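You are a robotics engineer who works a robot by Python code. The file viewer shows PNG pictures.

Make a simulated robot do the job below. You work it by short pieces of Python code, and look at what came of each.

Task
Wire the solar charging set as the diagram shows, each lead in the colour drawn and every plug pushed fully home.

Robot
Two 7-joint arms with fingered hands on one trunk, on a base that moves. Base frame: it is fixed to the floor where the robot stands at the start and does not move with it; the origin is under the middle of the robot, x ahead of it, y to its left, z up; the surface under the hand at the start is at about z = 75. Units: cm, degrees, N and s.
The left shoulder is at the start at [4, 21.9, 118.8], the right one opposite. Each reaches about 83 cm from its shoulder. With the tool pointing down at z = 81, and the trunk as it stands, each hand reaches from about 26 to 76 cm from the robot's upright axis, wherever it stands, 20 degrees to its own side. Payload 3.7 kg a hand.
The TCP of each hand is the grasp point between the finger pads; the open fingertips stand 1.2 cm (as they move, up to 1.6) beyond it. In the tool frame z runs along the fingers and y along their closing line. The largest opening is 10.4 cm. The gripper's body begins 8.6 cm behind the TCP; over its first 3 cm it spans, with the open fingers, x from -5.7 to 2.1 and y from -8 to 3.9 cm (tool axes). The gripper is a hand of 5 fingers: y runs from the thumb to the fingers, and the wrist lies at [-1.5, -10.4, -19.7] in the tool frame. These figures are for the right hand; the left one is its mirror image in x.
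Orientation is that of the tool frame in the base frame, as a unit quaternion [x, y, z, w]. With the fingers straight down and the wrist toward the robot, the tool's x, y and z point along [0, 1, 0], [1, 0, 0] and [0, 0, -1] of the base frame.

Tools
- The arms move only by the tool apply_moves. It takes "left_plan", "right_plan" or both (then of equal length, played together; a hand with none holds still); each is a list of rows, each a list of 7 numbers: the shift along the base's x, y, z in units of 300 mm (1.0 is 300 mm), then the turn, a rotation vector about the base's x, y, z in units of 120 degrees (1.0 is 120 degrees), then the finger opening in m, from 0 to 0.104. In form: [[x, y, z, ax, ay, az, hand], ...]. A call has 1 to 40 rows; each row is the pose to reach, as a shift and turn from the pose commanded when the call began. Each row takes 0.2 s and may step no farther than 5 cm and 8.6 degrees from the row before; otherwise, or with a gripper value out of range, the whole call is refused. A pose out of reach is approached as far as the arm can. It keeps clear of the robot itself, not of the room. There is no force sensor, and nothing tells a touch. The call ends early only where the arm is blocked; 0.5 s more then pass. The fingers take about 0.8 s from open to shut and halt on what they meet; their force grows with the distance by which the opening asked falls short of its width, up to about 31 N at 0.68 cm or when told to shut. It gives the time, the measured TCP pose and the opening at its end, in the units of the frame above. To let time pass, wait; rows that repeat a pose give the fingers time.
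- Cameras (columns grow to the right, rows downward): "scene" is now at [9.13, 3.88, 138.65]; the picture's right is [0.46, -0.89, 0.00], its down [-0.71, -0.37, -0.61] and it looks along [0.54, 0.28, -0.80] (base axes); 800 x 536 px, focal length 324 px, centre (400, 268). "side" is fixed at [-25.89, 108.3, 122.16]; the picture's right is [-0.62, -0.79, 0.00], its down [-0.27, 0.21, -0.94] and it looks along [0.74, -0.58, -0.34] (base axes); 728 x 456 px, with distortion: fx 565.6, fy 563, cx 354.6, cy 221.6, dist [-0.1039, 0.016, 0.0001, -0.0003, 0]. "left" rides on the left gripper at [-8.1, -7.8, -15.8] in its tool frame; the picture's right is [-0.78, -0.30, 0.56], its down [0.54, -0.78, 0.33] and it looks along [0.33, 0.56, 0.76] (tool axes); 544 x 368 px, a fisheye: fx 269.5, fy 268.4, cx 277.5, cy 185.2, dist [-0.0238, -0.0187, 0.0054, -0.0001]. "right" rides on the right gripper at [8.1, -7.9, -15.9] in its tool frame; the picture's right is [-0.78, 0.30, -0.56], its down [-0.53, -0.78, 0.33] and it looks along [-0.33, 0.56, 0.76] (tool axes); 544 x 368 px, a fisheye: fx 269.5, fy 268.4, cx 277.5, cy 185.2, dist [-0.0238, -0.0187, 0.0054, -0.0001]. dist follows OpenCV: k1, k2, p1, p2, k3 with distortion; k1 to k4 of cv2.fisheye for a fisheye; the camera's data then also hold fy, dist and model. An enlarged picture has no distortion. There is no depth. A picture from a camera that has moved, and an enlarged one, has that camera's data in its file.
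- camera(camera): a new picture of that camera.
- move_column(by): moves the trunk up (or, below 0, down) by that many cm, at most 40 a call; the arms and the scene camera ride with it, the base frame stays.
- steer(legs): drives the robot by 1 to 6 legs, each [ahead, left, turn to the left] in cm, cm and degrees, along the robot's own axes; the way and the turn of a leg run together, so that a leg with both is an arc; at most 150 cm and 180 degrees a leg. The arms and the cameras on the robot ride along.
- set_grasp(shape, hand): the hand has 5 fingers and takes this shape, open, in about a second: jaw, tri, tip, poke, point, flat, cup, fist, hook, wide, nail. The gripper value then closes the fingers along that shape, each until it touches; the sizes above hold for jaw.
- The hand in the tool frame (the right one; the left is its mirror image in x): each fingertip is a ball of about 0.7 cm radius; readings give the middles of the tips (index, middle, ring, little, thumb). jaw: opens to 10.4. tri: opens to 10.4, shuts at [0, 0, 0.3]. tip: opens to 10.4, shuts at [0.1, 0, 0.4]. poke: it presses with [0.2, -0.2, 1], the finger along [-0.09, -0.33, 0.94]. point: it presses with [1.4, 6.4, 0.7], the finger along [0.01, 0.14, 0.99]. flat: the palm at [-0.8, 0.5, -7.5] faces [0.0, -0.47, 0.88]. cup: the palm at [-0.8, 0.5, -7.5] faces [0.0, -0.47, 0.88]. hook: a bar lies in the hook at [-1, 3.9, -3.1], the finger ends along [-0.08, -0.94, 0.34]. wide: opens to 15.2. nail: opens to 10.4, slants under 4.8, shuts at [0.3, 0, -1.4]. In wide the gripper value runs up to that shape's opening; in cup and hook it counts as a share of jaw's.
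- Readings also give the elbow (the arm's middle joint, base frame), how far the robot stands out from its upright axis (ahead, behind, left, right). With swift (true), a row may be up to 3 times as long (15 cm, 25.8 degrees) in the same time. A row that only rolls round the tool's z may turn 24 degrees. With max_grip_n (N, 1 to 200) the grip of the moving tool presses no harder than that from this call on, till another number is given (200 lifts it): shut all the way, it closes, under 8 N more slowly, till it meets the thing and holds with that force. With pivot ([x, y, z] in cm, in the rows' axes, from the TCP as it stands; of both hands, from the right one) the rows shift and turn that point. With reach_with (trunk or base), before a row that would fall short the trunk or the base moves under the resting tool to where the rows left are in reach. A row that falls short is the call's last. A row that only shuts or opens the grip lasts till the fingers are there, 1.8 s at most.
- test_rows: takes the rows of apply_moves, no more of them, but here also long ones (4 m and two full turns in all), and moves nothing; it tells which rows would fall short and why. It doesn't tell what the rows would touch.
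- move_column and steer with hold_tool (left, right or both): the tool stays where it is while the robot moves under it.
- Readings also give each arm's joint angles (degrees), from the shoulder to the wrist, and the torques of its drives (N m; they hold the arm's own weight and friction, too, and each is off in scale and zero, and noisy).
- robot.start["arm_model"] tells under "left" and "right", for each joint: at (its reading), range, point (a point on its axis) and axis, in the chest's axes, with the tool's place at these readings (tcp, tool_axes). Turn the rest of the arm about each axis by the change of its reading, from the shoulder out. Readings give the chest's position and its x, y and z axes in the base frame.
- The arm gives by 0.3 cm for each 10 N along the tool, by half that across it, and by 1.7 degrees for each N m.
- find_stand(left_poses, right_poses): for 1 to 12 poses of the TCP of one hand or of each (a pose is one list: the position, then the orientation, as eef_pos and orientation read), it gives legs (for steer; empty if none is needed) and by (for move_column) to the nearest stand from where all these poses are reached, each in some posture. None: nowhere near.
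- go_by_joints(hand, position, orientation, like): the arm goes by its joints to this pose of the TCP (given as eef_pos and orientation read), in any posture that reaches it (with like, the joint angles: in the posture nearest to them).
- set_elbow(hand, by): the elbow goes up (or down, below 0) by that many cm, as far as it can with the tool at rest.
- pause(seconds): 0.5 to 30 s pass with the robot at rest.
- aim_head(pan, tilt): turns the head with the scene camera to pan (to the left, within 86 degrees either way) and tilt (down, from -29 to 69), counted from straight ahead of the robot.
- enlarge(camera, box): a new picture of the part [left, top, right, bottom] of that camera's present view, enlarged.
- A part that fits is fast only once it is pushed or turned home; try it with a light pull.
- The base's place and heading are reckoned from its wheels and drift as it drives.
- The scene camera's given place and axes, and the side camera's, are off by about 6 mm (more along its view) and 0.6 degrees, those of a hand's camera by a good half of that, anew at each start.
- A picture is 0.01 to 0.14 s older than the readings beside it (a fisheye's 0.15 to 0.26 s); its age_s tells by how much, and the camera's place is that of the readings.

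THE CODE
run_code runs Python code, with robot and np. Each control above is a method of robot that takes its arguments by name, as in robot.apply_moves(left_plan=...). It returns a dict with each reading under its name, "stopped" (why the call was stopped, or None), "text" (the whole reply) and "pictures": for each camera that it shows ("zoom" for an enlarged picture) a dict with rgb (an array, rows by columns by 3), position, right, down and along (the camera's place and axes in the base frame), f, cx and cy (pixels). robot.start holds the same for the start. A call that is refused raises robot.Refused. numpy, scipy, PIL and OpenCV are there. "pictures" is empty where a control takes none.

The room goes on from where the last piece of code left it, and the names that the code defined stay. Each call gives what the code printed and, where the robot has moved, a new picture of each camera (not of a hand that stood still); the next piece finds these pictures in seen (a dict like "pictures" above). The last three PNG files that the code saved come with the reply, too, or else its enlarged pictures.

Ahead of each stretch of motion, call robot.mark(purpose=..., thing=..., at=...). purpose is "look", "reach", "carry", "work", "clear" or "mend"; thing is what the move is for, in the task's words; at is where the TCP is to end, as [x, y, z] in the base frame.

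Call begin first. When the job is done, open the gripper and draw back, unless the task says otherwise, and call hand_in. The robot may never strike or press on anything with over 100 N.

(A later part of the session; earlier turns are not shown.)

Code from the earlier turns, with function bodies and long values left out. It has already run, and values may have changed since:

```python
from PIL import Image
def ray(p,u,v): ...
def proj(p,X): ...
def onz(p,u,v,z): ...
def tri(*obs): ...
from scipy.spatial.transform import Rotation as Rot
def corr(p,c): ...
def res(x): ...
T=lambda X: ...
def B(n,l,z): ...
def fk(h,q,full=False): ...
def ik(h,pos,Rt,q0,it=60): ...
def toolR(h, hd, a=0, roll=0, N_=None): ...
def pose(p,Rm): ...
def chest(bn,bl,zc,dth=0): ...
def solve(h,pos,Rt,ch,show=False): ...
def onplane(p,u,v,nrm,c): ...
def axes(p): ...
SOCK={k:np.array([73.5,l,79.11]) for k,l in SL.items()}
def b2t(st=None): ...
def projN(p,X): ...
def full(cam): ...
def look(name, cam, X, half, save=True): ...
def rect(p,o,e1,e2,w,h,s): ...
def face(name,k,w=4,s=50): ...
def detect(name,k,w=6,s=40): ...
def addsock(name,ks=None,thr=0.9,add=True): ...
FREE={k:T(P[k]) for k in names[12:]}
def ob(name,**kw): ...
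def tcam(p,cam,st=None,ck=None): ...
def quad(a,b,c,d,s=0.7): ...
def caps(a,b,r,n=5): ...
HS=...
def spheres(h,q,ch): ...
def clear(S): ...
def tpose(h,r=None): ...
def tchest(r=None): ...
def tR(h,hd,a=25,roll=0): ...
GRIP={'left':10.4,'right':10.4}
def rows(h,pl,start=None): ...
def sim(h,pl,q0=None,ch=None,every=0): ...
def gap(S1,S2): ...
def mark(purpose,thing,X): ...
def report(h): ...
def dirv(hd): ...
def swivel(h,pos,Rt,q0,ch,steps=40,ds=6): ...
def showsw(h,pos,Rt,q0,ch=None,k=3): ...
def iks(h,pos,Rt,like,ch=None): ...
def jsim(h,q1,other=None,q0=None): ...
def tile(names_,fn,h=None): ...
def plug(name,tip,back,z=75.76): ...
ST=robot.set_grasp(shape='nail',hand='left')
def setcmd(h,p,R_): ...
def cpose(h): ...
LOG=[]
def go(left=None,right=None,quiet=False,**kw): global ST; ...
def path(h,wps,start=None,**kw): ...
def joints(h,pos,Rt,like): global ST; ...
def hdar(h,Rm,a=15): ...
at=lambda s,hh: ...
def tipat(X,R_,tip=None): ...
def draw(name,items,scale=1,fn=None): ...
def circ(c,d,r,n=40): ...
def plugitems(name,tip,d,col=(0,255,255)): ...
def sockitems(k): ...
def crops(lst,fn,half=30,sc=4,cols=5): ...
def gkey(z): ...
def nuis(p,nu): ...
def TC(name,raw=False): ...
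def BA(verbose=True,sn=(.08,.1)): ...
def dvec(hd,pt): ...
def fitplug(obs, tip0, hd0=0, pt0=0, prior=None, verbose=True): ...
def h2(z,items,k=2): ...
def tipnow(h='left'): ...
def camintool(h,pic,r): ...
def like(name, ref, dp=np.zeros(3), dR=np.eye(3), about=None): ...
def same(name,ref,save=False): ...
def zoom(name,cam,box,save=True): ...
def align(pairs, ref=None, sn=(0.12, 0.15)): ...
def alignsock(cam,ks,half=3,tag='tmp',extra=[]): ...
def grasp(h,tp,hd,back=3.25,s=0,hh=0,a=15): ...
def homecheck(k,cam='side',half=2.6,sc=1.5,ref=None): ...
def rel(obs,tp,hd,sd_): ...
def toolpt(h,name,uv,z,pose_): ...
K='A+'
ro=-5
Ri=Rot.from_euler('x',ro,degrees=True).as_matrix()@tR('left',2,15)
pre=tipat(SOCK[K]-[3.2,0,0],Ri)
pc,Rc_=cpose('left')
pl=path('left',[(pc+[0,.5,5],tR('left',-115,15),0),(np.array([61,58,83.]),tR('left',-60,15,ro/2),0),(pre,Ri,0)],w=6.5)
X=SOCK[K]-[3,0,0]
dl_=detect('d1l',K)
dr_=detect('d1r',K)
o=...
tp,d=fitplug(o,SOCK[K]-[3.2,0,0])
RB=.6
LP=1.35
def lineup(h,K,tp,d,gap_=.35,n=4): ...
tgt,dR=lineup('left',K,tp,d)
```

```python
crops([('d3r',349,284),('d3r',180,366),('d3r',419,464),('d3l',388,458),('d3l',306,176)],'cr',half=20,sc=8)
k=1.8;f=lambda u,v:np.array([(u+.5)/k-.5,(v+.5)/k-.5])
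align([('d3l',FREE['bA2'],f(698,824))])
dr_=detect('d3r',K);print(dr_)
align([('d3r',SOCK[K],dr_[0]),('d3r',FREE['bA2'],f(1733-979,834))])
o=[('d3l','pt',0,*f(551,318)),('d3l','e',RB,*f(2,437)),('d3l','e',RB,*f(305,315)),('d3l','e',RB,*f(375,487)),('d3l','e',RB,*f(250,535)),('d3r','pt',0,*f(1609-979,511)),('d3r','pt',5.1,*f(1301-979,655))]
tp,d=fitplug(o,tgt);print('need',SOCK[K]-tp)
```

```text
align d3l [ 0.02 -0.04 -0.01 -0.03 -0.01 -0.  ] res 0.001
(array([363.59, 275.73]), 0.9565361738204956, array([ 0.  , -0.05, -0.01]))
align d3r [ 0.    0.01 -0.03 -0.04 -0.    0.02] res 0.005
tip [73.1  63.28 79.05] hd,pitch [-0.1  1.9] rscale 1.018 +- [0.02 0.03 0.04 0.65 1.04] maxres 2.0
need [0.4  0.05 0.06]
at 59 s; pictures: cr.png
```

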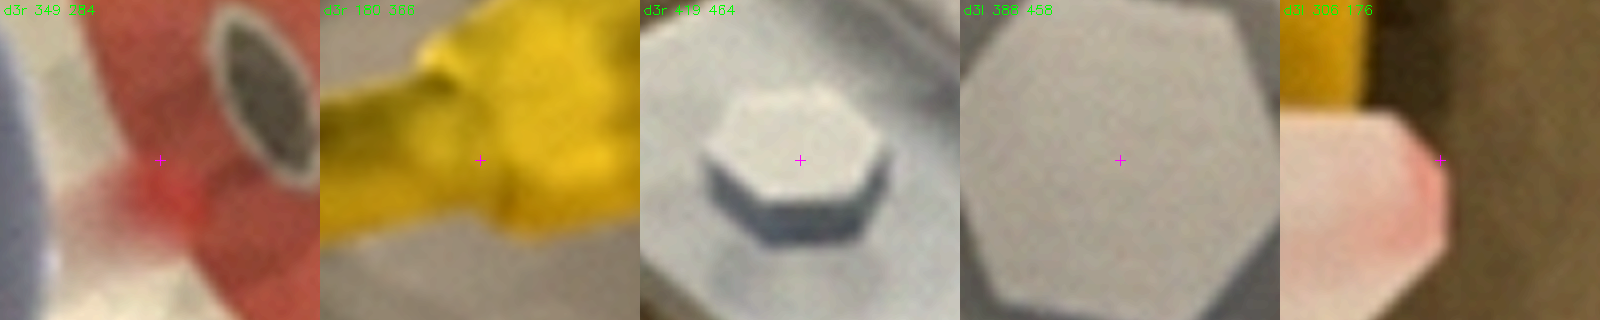

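```python
def force(h,r,r0):
    # push along the pin, from the change of the drive torques
    c,Rc=tchest(r);p,Rm,pts,axs=fk(h,r[h+'_joint angles'],True);J=np.cross(axs,(p-pts)/100)@Rc.T
    dt=np.array(r[h+'_joint torques'])-r0[h+'_joint torques'];w=1/np.array([2,2,1,1,.3,.3,.2])
    return np.linalg.lstsq(J*w[:,None],dt*w,rcond=None)[0]
def enter(h,need,depth=.55):
    global R0
    R0=ST;pc,Rc_=cpose(h);need=np.array(need,float);tot=need[0]+depth
    go(**{h:[(pc+[tot*t,need[1]*u,need[2]*u],Rc_,0) for t,u in((.15,.8),(.4,1),(.7,1),(1,1))]},quiet=True)
    F=force(h,ST,R0);print('force',F);return F
def press(h,dx,grip=24,n=6):
    pc,Rc_=cpose(h)
    go(**{h:[(pc+[dx*t,0,0],Rc_,0) for t in 1-(1-np.linspace(0,1,n+1)[1:])**1.4]},quiet=True,max_grip_n=grip)
    F=force(h,ST,R0);print('force',F);return F
F=enter('left',[.4,.07,.13])
if abs(F[0])<9:
    F=press('left',1.6)
look('d4r','right',SOCK[K]-[2,0,0],4.5,False);alignsock('right',['B+'],4)
Image.fromarray(draw('d4r',plugitems('d4r',SOCK[K]+[LP,0,0],np.array([1.,0,0]))+sockitems(K)+[(FREE['bA2'][None],(255,0,255))],2)).save('d4.png')
```

```text
miss [-0.2   0.12 -0.12] [-0.08  0.08 -0.17] w 0.55
force [ 6.23 -0.81 -1.08]
  miss [-0.82  0.02 -0.  ] [-0.21  0.22  0.04] w 0.54
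force [27.44 -1.16 -4.53]
B+ 0.99 align tmprightB+ [-0.   -0.01 -0.01 -0.01  0.01 -0.01] res 0.0
at 61 s; pictures: scene, left, side, d4.png
```

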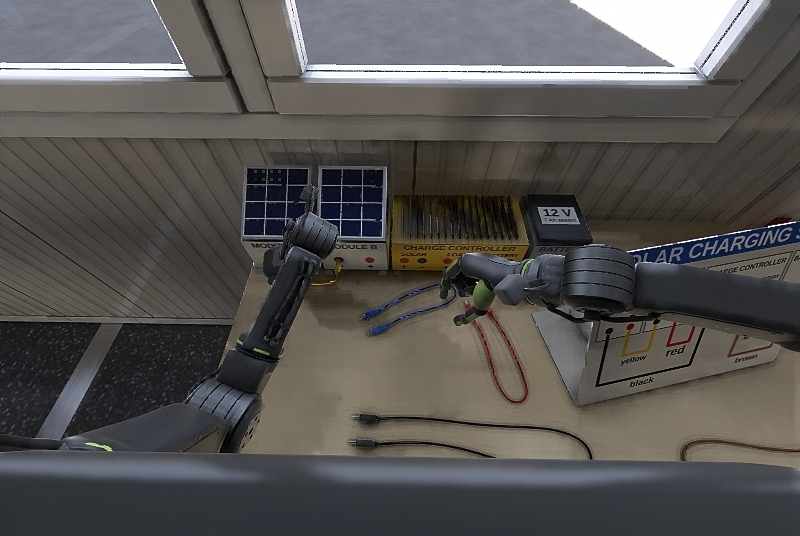

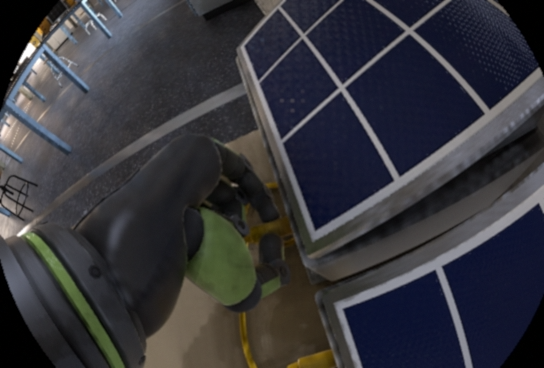

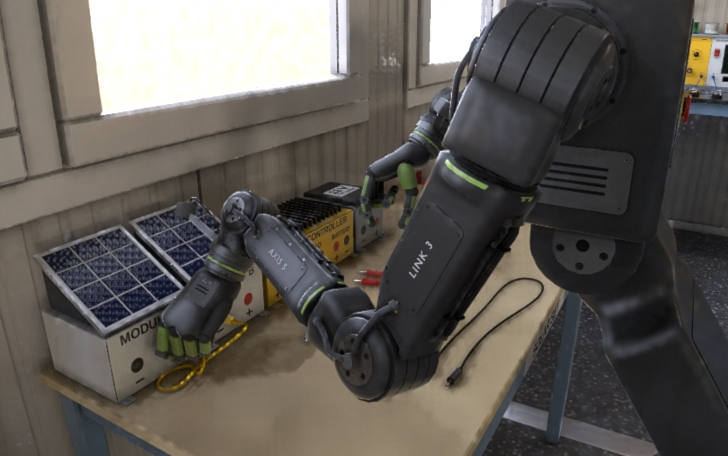

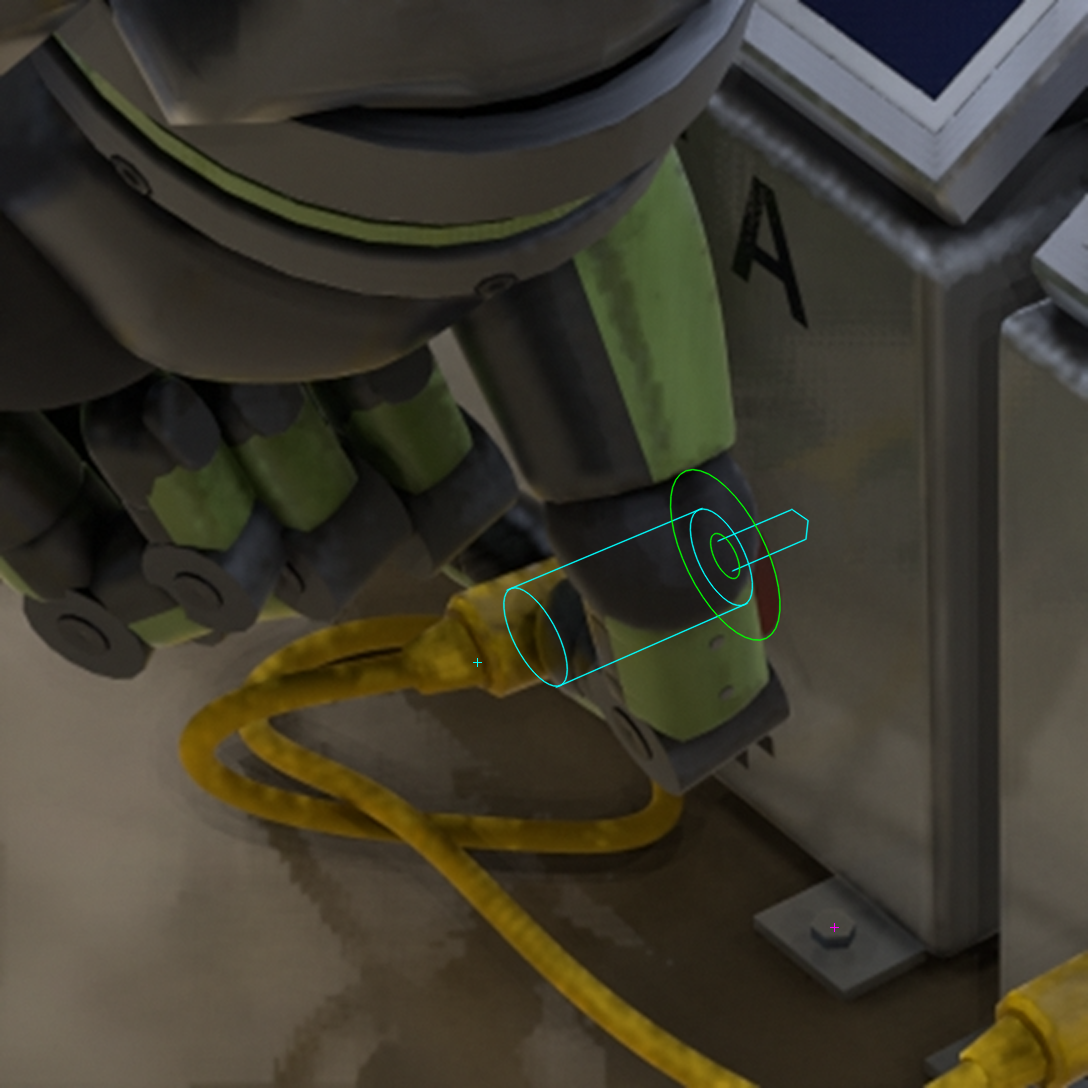

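```python
for r in LOG[-3:]:print(r['t'],r['left_joint torques'],r['left_fingertips'][0],r['left_fingertips'][4],r['left_width'])
i0=[i for i,r in enumerate(LOG) if abs(r['t']-36.5)<.06][0]
for r in LOG[i0+1:i0+6]:print(r['t'],force('left',r,LOG[i0]))
look('d4l','left',SOCK[K]-[2.2,.8,0],3,False)
Image.fromarray(draw('d4l',plugitems('d4l',SOCK[K]+[.5,0,0],np.array([1.,0,0]))+sockitems(K)+[(FREE['bA2'][None],(255,0,255))],2)).save('d4l.png')
look('d4d','side',SOCK[K]-[2,0,0],4)
```

```text
58.7 [12.6, 1.09, 2.21, 6.72, -0.43, 0.18, -0.03] [-0.41, 0.9, -1.29] [-0.21, -1.34, -1.52] 0.51
60.0 [16.03, -0.43, 1.83, 6.54, -0.48, 1.47, 0.04] [-0.43, 0.75, -1.25] [-0.21, -1.34, -1.52] 0.55
61.5 [24.52, -0.42, 2.37, 7.66, -0.91, 5.83, 0.37] [-0.38, 0.81, -1.34] [0.17, -1.25, -1.54] 0.54
37.8 [ 5.44 -0.35 -1.59]
39.3 [12.77 -1.18 -2.13]
40.3 [20.83 -2.08 -0.21]
41.2 [ 3.59 -1.28  1.46]
41.8 [-3.84 -1.03  4.59]
at 61 s; pictures: d4l.png, d4d.png
```

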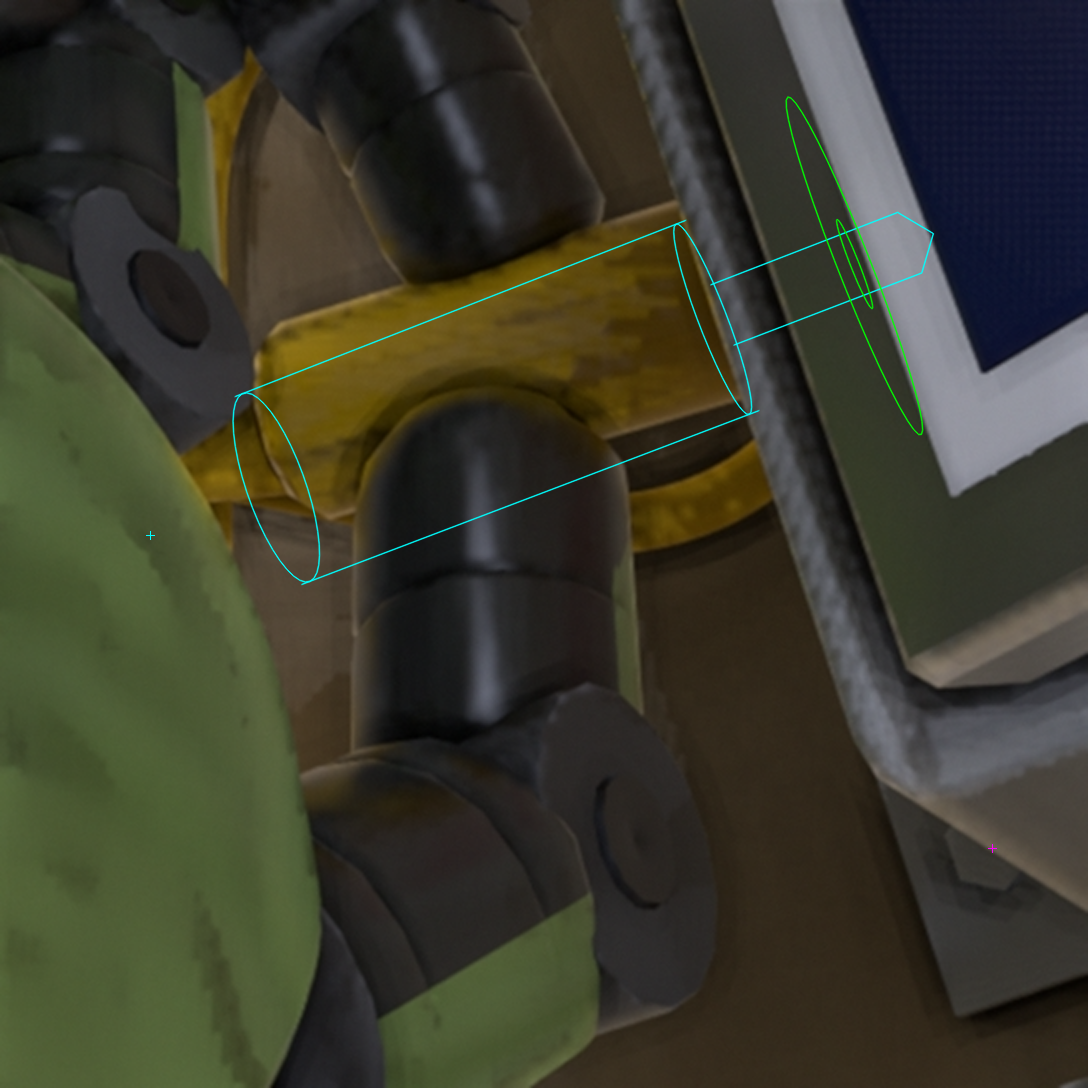

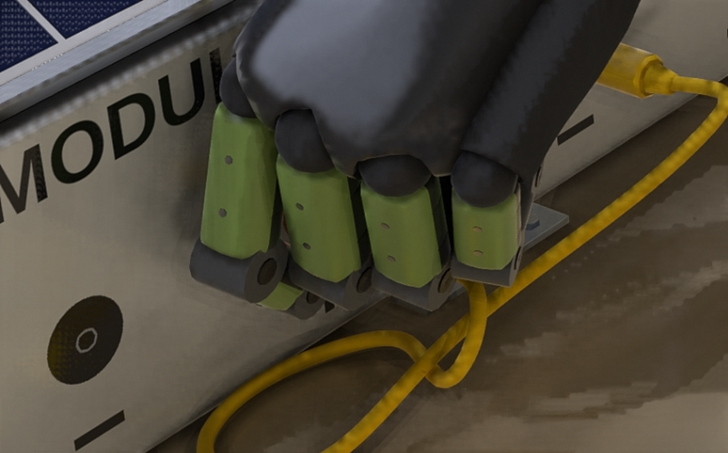

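```python
def swing(h,K,yaw,pitch=0,dx=0,n=4,**kw):
    pc,Rc_=cpose(h);c=SOCK[K].copy();p,_=tpose(h);c[0]+=pc[0]-p[0];pl=[]
    for t in np.linspace(0,1,n+1)[1:]:
        dR=Rot.from_rotvec(np.radians([0,-pitch*t,yaw*t])).as_matrix();pl.append((c+dR@(pc-c)+[dx*t,0,0],dR@Rc_,0))
    print('shift',pl[-1][0]-pc);go(**{h:pl},quiet=True,**kw);F=force(h,ST,R0);print('force',F,ST[h+'_fingertips'][0],ST[h+'_fingertips'][4])
swing('left',K,7,-2)
look('d5l','left',SOCK[K]-[2.2,.8,0],3,False);look('d5r','right',SOCK[K]-[2,0,0],4.5,False);alignsock('right',['B+'],4)
Image.fromarray(np.hstack([draw(n,plugitems(n,SOCK[K]+[LP,0,0],np.array([1.,0,0]))+sockitems(K)+[(FREE['bA2'][None],(255,0,255))],1.8) for n in['d5l','d5r']])).save('d5.png')
```

```text
shift [-0.07 -0.23  0.07]
  miss [-0.44  0.03  0.17] [ 0.08  0.23 -0.12] w 0.51
force [10.93 -1.38  0.25] [-0.38, 0.81, -1.34] [0.17, -1.25, -1.54]
B+ 0.99 align tmprightB+ [-0.01 -0.01 -0.01 -0.02  0.02 -0.  ] res 0.0
at 63 s; pictures: scene, left, side, d5.png
```

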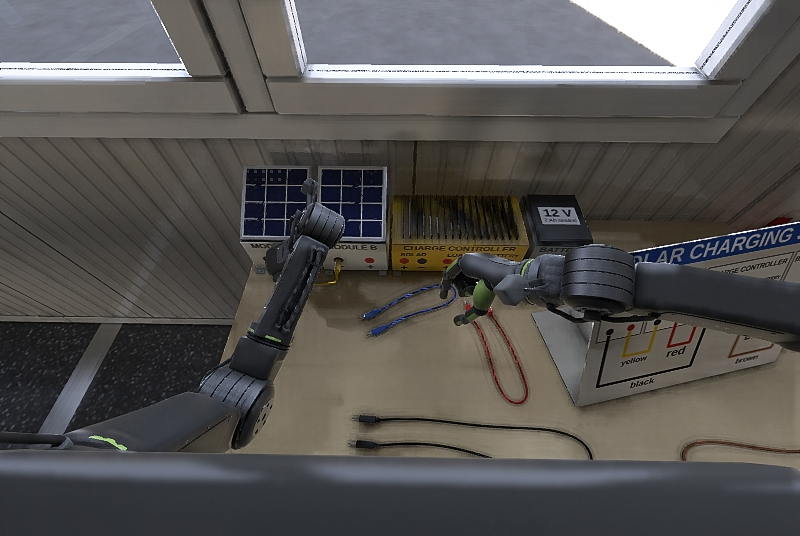

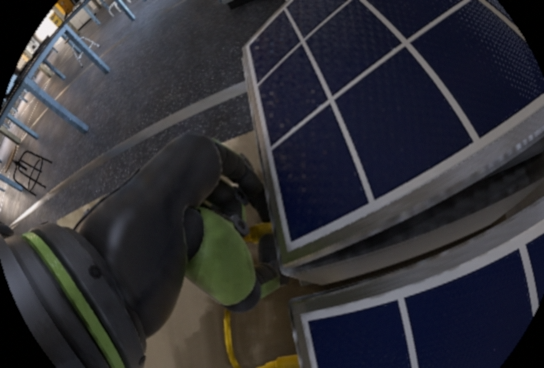

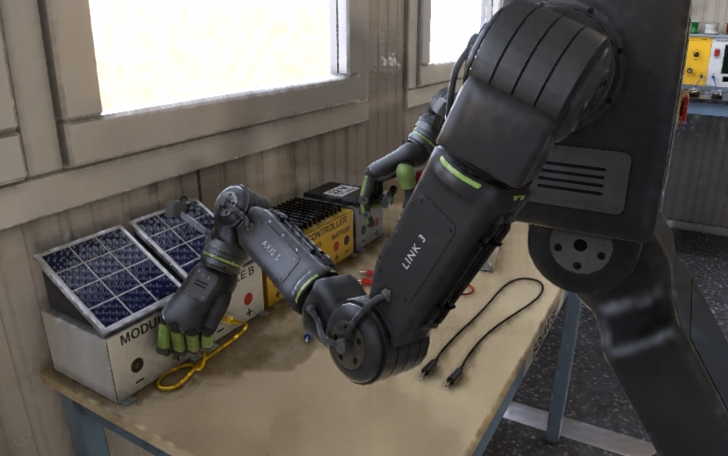

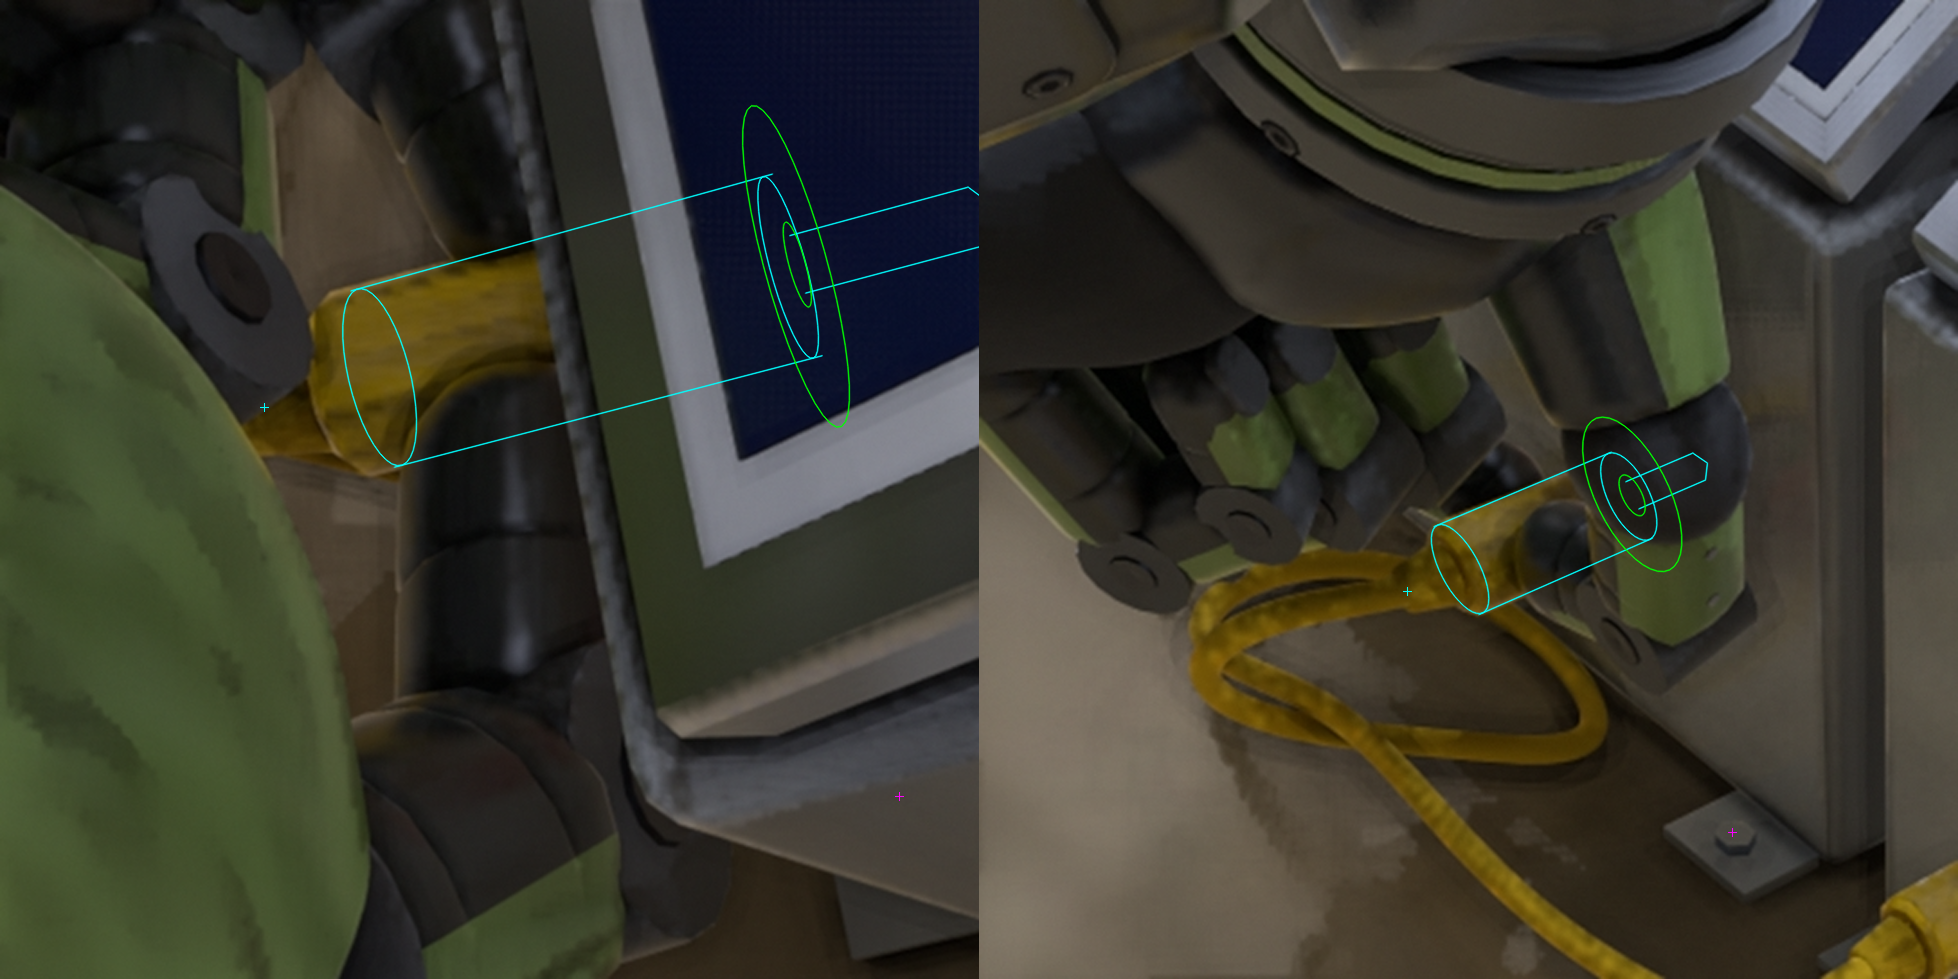

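```python
press('left',.4,n=3)
look('d6r','right',SOCK[K]-[2,0,0],3,False);alignsock('right',['B+'],4)
def pull(h,dx):
    pc,Rc_=cpose(h);go(**{h:[(pc+[-dx*t,0,0],Rc_,0) for t in(.45,.8,1)]},quiet=True);F=force(h,ST,R0);print('force',F);return F
pull('left',1.05)
look('d7r','right',SOCK[K]-[2,0,0],3,False);alignsock('right',['B+'],4)
Image.fromarray(np.hstack([draw(n,plugitems(n,SOCK[K]+[LP,0,0],np.array([1.,0,0]))+sockitems(K),1.6) for n in['d6r','d7r']])).save('d6.png')
```

```text
miss [-0.62  0.04 -0.  ] [ 0.08  0.35 -0.01] w 0.51
force [18.78 -0.83 -0.4 ]
B+ 0.99 align tmprightB+ [ 0.05 -0.06  0.   -0.05 -0.04 -0.07] res 0.001
  miss [ 0.03 -0.03  0.09] [ 0.04 -0.1  -0.01] w 0.42
force [-4.57 -1.33  0.35]
B+ 0.99 align tmprightB+ [-0.04 -0.05 -0.06 -0.07  0.07 -0.02] res 0.001
at 64 s; pictures: scene, side, d6.png
```

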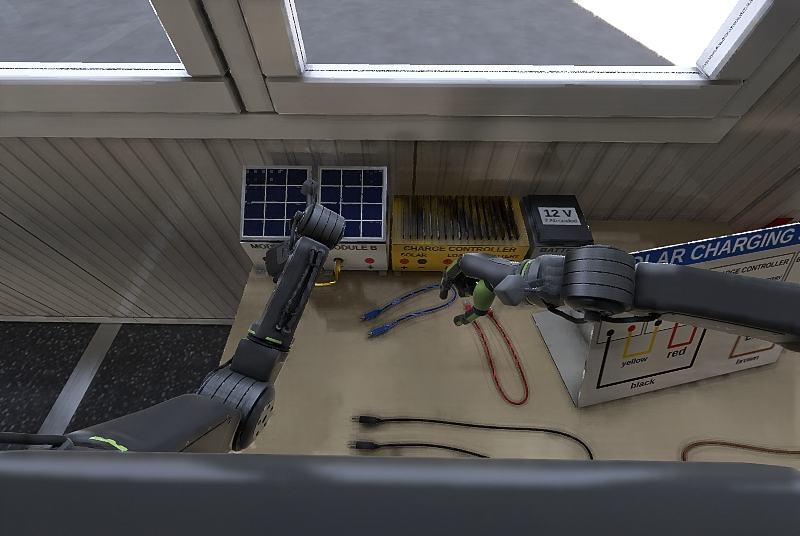

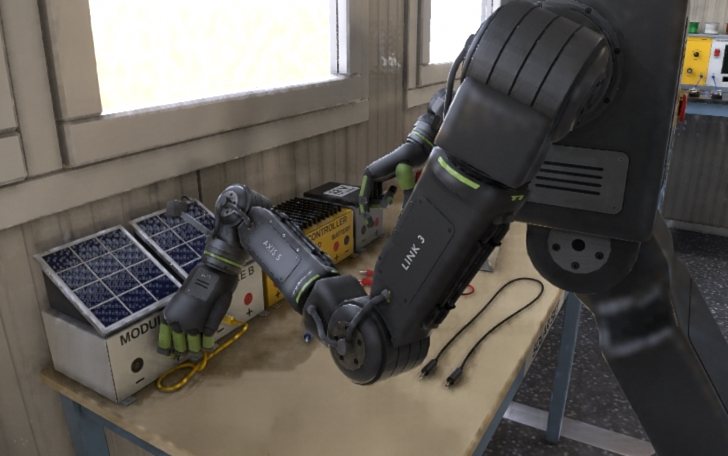

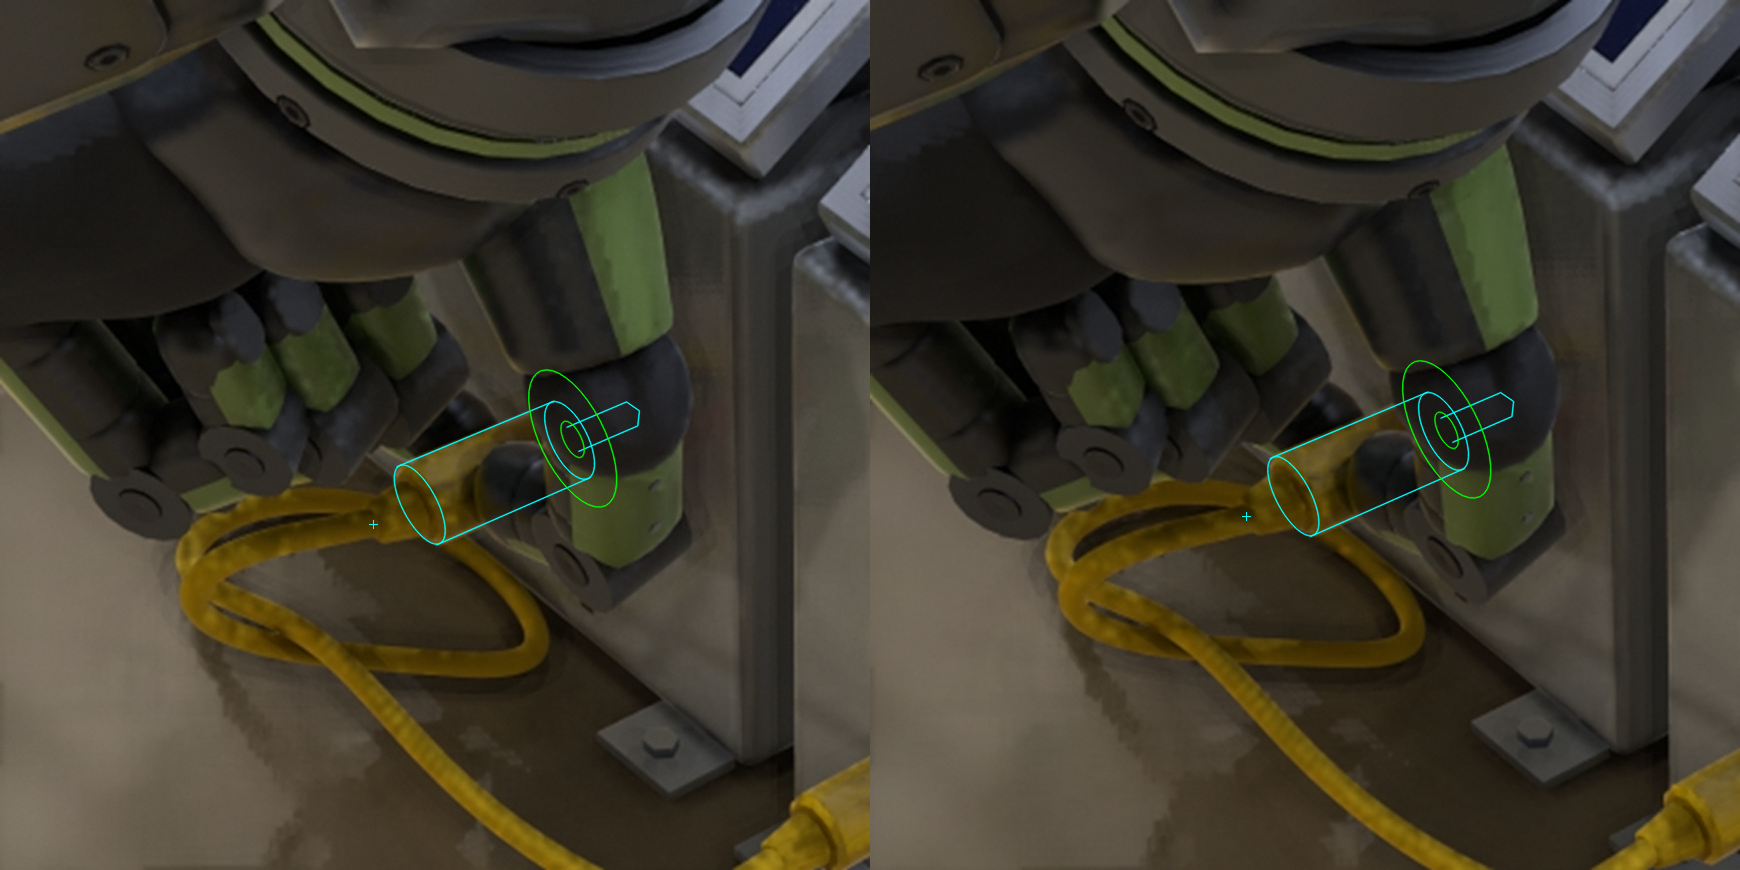

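```python
def spheres(h,q,ch):
    c,Rc=ch;p,Rm,pts,axs=fk(h,q,True);hs=HS.copy()
    if h=='left':hs[:,0]*=-1
    S=[np.c_[hs[:,:3]@Rm.T+p,hs[:,3]]];w=pts[5];e=pts[3]
    S.append(np.array(caps(w-axs[5]*2.2,w+axs[5]*2.2,4.3,3)+caps(w,e,4.6,8)+caps(e-axs[3]*2.5,e+axs[3]*2.5,6.2,3)+caps(e,pts[1],6.,6)))
    S=np.vstack(S);S[:,:3]=S[:,:3]@Rc.T+c;return S
look('u1s','scene',[60,42,75.7],10);tu,hu=plug('u1s',(0,0),(1,1))
pu,Ru=grasp('right',FREE['U2'],114,hh=8)
q0=ST['right_joint angles'];pl=path('right',[(pu,Ru,3)]);qh,_=sim('right',pl)
showsw('right',pu,Ru,qh,k=4)
print('low');showsw('right',pu,Ru,[25,17,-47,114,30,-72,42],k=4)
```

```text
plug u1s [70.93 57.85 75.76] len 0.06 hd 45.3
right 6 True [  55.   28.  -90.  119. -157.   65. -101.] elbow [ 50.   5. 102.]
{'stand': (2.2, 43, 6), 'dev': (9.0, 10, 6), 'wall': (20.4, 10, 2), 'table': (8.4, 20, 6)}
   [  91.   16. -130.  119. -160.   50.  -59.] [ 57.  11. 118.] (8.2, 41) (9.0, 10) (8.4, 20)
   [  80.   23. -118.  119. -158.   55.  -74.] [ 56.   8. 113.] (3.7, 41) (9.0, 10) (8.4, 20)
   [  68.   27. -104.  119. -156.   60.  -88.] [ 53.   5. 107.] (2.1, 41) (9.0, 10) (8.4, 20)
   [  55.   28.  -90.  119. -157.   65. -101.] [ 50.   5. 102.] (2.2, 43) (9.0, 10) (8.4, 20)
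   [  41.   27.  -76.  119. -158.   69. -114.] [46.  5. 97.] (2.8, 43) (9.0, 10) (8.4, 20)
low
   [ 102.    4. -143.  119.   13.  -45.  145.] [ 58.  17. 124.] (14.0, 37) (9.0, 10) (8.4, 20)
   [  94.   13. -134.  119.   18.  -48.  128.] [ 58.  13. 120.] (10.1, 41) (9.0, 10) (8.4, 20)
   [  84.   20. -122.  119.   22.  -53.  112.] [ 57.   9. 115.] (5.3, 41) (9.0, 10) (8.4, 20)
   [  73.   26. -110.  119.   23.  -58.   97.] [ 54.   6. 109.] (2.2, 41) (9.0, 10) (8.4, 20)
   [ 60.  28. -96. 119.  23. -63.  84.] [ 51.   5. 104.] (2.1, 43) (9.0, 10) (8.4, 20)
   [ 46.  28. -81. 119.  22. -68.  71.] [48.  5. 99.] (2.5, 43) (9.0, 10) (8.4, 20)
   [ 33.  25. -67. 119.  20. -72.  58.] [43.  7. 94.] (3.5, 43) (9.0, 10) (8.4, 20)
   [ 21.  18. -54. 119.  16. -77.  44.] [39. 10. 91.] (4.9, 43) (9.0, 10) (8.2, 41)
   [ 11.   9. -42. 119.  12. -80.  30.] [34. 14. 88.] (8.3, 43) (9.0, 10) (6.2, 41)
   [  2.  -2. -32. 119.   6. -83.  14.] [29. 20. 87.] (13.8, 43) (9.0, 10) (5.9, 43)
   [ -5. -15. -23. 119.  -0. -84.  -1.] [26. 27. 88.] (17.7, 32) (9.0, 10) (6.9, 43)
at 64 s; pictures: u1s.png
```

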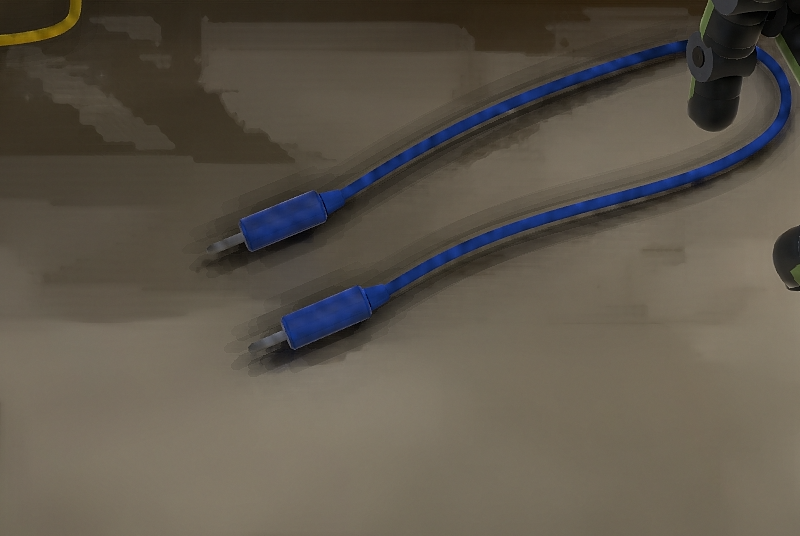

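```python
tu,hu=plug('u1s',(249,348),(389,291));plug('u1s',(207,251),(344,195))
def release(h,thing,w=2.7):
    pc,Rc_=cpose(h);mark('clear',thing,pc+[-2,0,4]);p=pc+[.1,0,0]
    return [(p,Rc_,1.6),(p,Rc_,2.3),(p,Rc_,w)],p,Rc_
pl,pc,Rc_=release('left','yellow plug in Module A plus')
park=(np.array([58,64,88.]),tR('left',-114,25));GRIP['left']=2.7
pl+=path('left',[(pc+[-1.2,0,2.8],Rc_,2.7),(np.array([64,64,85.]),tR('left',-40,18),2.7),(*park,2.7)],start=(pc,Rc_))
qL,Ss=sim('left',pl[3:])
go(left=pl)
ch=tchest();c,Rc=ch;SLn=spheres('left',ST['left_joint angles'],ch)
for qm in([35,40,-58,128,0,-25,30],[30,30,-50,125,0,-30,20]):
    print(qm);jsim('right',np.array(qm,float),SLn)
    p,Rm=fk('right',qm);GRIP['right']=3.5;pl=path('right',[(*grasp('right',tu,hu,hh=7),3),(*grasp('right',tu,hu,hh=1.7),2.5)],start=(c+Rc@p,Rc@Rm));q,Ss=sim('right',pl,qm,every=4);print(min(gap(S,SLn) for S in Ss))
Image.fromarray(np.hstack([homecheck('A+','scene',2),homecheck('B-','scene',2)])).save('hc.png')
```

```text
plug u1s [56.96 47.17 75.76] len 5.21 hd 114.8
plug u1s [60.56 48.94 75.76] len 5.26 hd 115.7
left 0 False [  22.    2.  -17.   92.  -29. -113.  109.] elbow [40. 62. 90.]
left 19 True [ -9.  58.   0. 122.  79. -60.   7.] elbow [ 26.  89. 102.]
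{'stand': (37.2, 32, 1), 'dev': (0.9, 20, 0), 'wall': (4.9, 25, 0), 'table': (5.9, 23, 0)}
left t 71.0 tcp [58.14 64.02 87.94] hd,pitch (-114.0, 10.3) w 2.68 q [-7.6, 64.1, -5.5, 122.3, 80.6, -53.0, 9.5] elbow [ 27.  91. 105.] tips [-0.23, 2.15, -1.39] [-0.27, -2.1, -1.51] chest [ 22.45  40.37 118.89] {'stand': (52.3, 23), 'dev': (9.9, 13), 'wall': (19.3, 10), 'table': (14.0, 13)}
  miss [ 0.14  0.02 -0.06] [-0.2   0.21  0.01] w 2.68
[35, 40, -58, 128, 0, -25, 30]
0.0 tcp [56. 32. 91.] el [ 41.  -9. 111.] [7.9, 13.8, 20.9, 17.2] 28.9
0.12 tcp [52. 38. 95.] el [ 42.  -8. 110.] [7.6, 16.9, 24.0, 16.9] 24.9
0.25 tcp [ 51.  42. 101.] el [ 42.  -7. 108.] [7.4, 20.0, 24.8, 19.3] 22.8
0.38 tcp [ 52.  44. 106.] el [ 43.  -6. 107.] [7.0, 22.2, 20.6, 22.2] 21.0
0.5 tcp [ 56.  44. 110.] el [ 43.  -5. 105.] [6.7, 19.3, 19.4, 21.7] 19.6
0.62 tcp [ 60.  44. 111.] el [ 43.  -4. 104.] [6.5, 16.7, 21.8, 20.1] 19.9
0.75 tcp [ 64.  43. 109.] el [ 43.  -3. 102.] [6.1, 19.3, 19.1, 18.5] 21.1
0.88 tcp [ 66.  43. 106.] el [ 42.  -2. 100.] [5.9, 18.4, 17.8, 17.0] 21.7
1.0 tcp [ 66.  43. 102.] el [42. -1. 99.] [5.8, 15.7, 15.8, 15.5] 21.1
right 0 True [ 35.  39. -58. 130.   1. -30.  31.] elbow [42. -0. 98.]
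right 4 True [ 30.  31. -61. 134.   6. -59.  39.] elbow [41.  3. 95.]
right 8 True [ 26.  24. -61. 124.  14. -71.  47.] elbow [40.  7. 93.]
right 12 True [ 22.  22. -62. 110.  15. -63.  48.] elbow [39.  8. 91.]
{'stand': (4.8, 43, 9), 'dev': (8.2, 10, 10), 'wall': (16.3, 13, 0), 'table': (2.1, 20, 12)}
15.6
[30, 30, -50, 125, 0, -30, 20]
0.0 tcp [56. 32. 91.] el [ 41.  -9. 111.] [7.9, 13.8, 20.9, 17.2] 28.9
0.12 tcp [52. 39. 95.] el [ 42.  -8. 109.] [7.8, 16.9, 23.9, 17.4] 24.2
0.25 tcp [ 51.  43. 102.] el [ 43.  -6. 107.] [7.1, 20.2, 25.0, 20.3] 21.6
0.38 tcp [ 53.  45. 108.] el [ 43.  -5. 105.] [6.8, 22.7, 20.5, 21.8] 19.1
0.5 tcp [ 57.  46. 113.] el [ 44.  -3. 103.] [6.3, 20.1, 18.7, 19.8] 18.4
0.62 tcp [ 62.  45. 114.] el [ 44.  -2. 101.] [5.9, 16.6, 20.3, 17.7] 19.6
0.75 tcp [ 66.  44. 112.] el [43.  0. 99.] [5.6, 18.1, 17.2, 15.8] 21.2
0.88 tcp [ 69.  43. 109.] el [43.  2. 97.] [5.4, 19.3, 15.3, 13.9] 22.4
1.0 tcp [ 69.  44. 104.] el [42.  4. 95.] [5.6, 15.4, 13.4, 12.1] 21.8
right 0 True [ 29.  29. -50. 127.   1. -35.  21.] elbow [41.  4. 95.]
right 4 True [ 22.  23. -52. 134.   3. -63.  28.] elbow [39.  7. 92.]
right 8 True [ 17.  18. -51. 124.  11. -75.  36.] elbow [37. 10. 90.]
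right 12 True [ 13.  17. -51. 110.  13. -66.  36.] elbow [35. 11. 89.]
{'stand': (6.1, 38, 0), 'dev': (8.2, 10, 11), 'wall': (14.2, 13, 0), 'table': (2.1, 20, 12)}
15.6
at 71 s; pictures: scene, left, side
```

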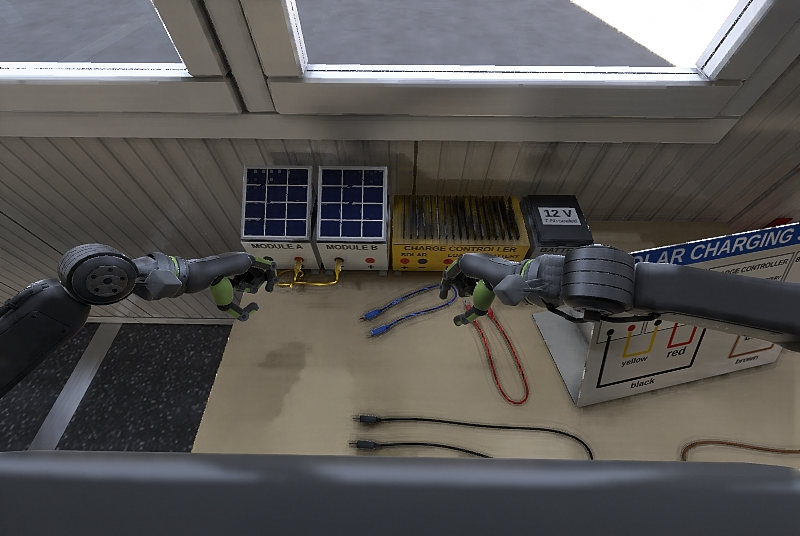

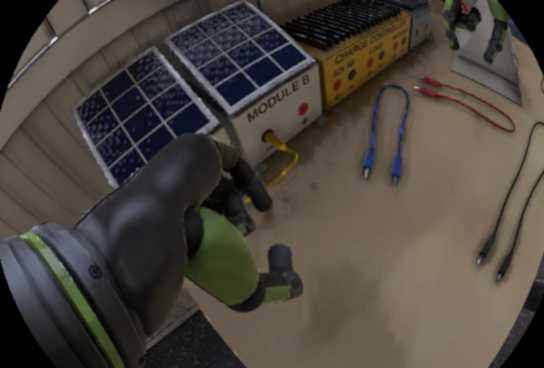

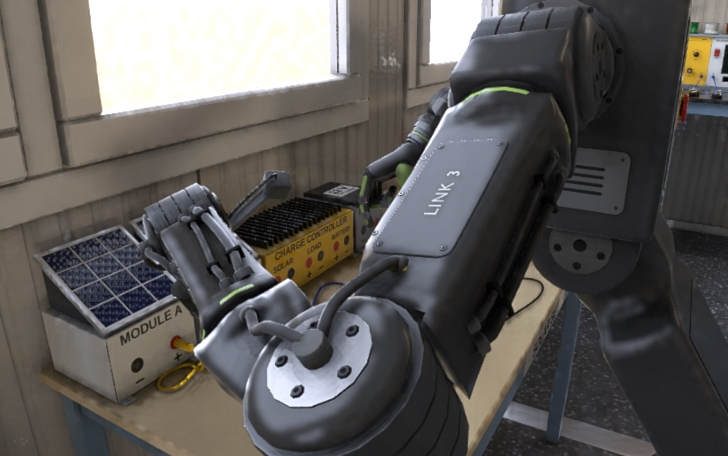

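```python
Image.fromarray(np.hstack([homecheck('A+','scene',2,1.2)[100:550,200:760],homecheck('B-','scene',2,1.2)[100:550,200:760]])).save('hc.png')
tu=(tu+FREE['U2'])/2;hu=114.3
pg,Rg=grasp('right',tu,hu,back=3.2,s=-.4,hh=1.6)
mark('reach','blue lead plug',pg-[0,0,1.5])
ST=robot.set_grasp(shape='nail',hand='right');GRIP['right']=9.2
qm=np.array([31,32,-52,126,0,-35,22.]);c,Rc=tchest();p,Rm=fk('right',qm)
joints('right',c+Rc@p,Rc@Rm,qm)
pl=path('right',[(pg+[0,0,5.5],Rg,3.2),(pg,Rg,2.4)],v=3);q,Ss=sim('right',pl)
go(right=pl)
g=tu-3.2*dirv(hu)
look('e1r','right',g,4,False);look('e1l','left',g+[0,0,1],5,False);look('e1s','scene',g,6,False);tile(['e1r','e1l','e1s'],'e1')
```

```text
right t 76.3 tcp [ 69.39  42.72 101.7 ] hd,pitch (120.0, -30.1) w 9.77 q [53.2, 41.0, -77.3, 126.5, -19.5, -38.9, 57.4] elbow [ 47.  -1. 104.] tips [-0.03, 5.83, 0.19] [0.07, -5.98, 0.14] chest [ 22.47  40.37 118.88] {'stand': (5.0, 37), 'dev': (14.4, 20), 'wall': (13.4, 13), 'table': (20.6, 41)}
right 12 True [ 39.  28. -82. 110.  15. -59.  68.] elbow [45.  5. 96.]
{'stand': (3.1, 43, 9), 'dev': (8.7, 10, 10), 'wall': (14.1, 13, 0), 'table': (2.0, 20, 12)}
right t 80.2 tcp [57.99 44.17 75.82] hd,pitch (114.5, 0.1) w 2.38 q [39.1, 28.2, -82.8, 110.9, 15.5, -58.2, 69.0] elbow [45.  5. 97.] tips [0.19, 1.85, -1.44] [0.17, -1.91, -1.48] chest [ 22.45  40.41 118.85] {'stand': (3.5, 43), 'dev': (8.8, 10), 'wall': (24.5, 10), 'table': (2.1, 20)}
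  miss [ 0.05 -0.04 -0.03] [ 0.11 -0.04  0.23] w 2.38
at 80 s; pictures: scene, right, side, hc.png, e1.png
```

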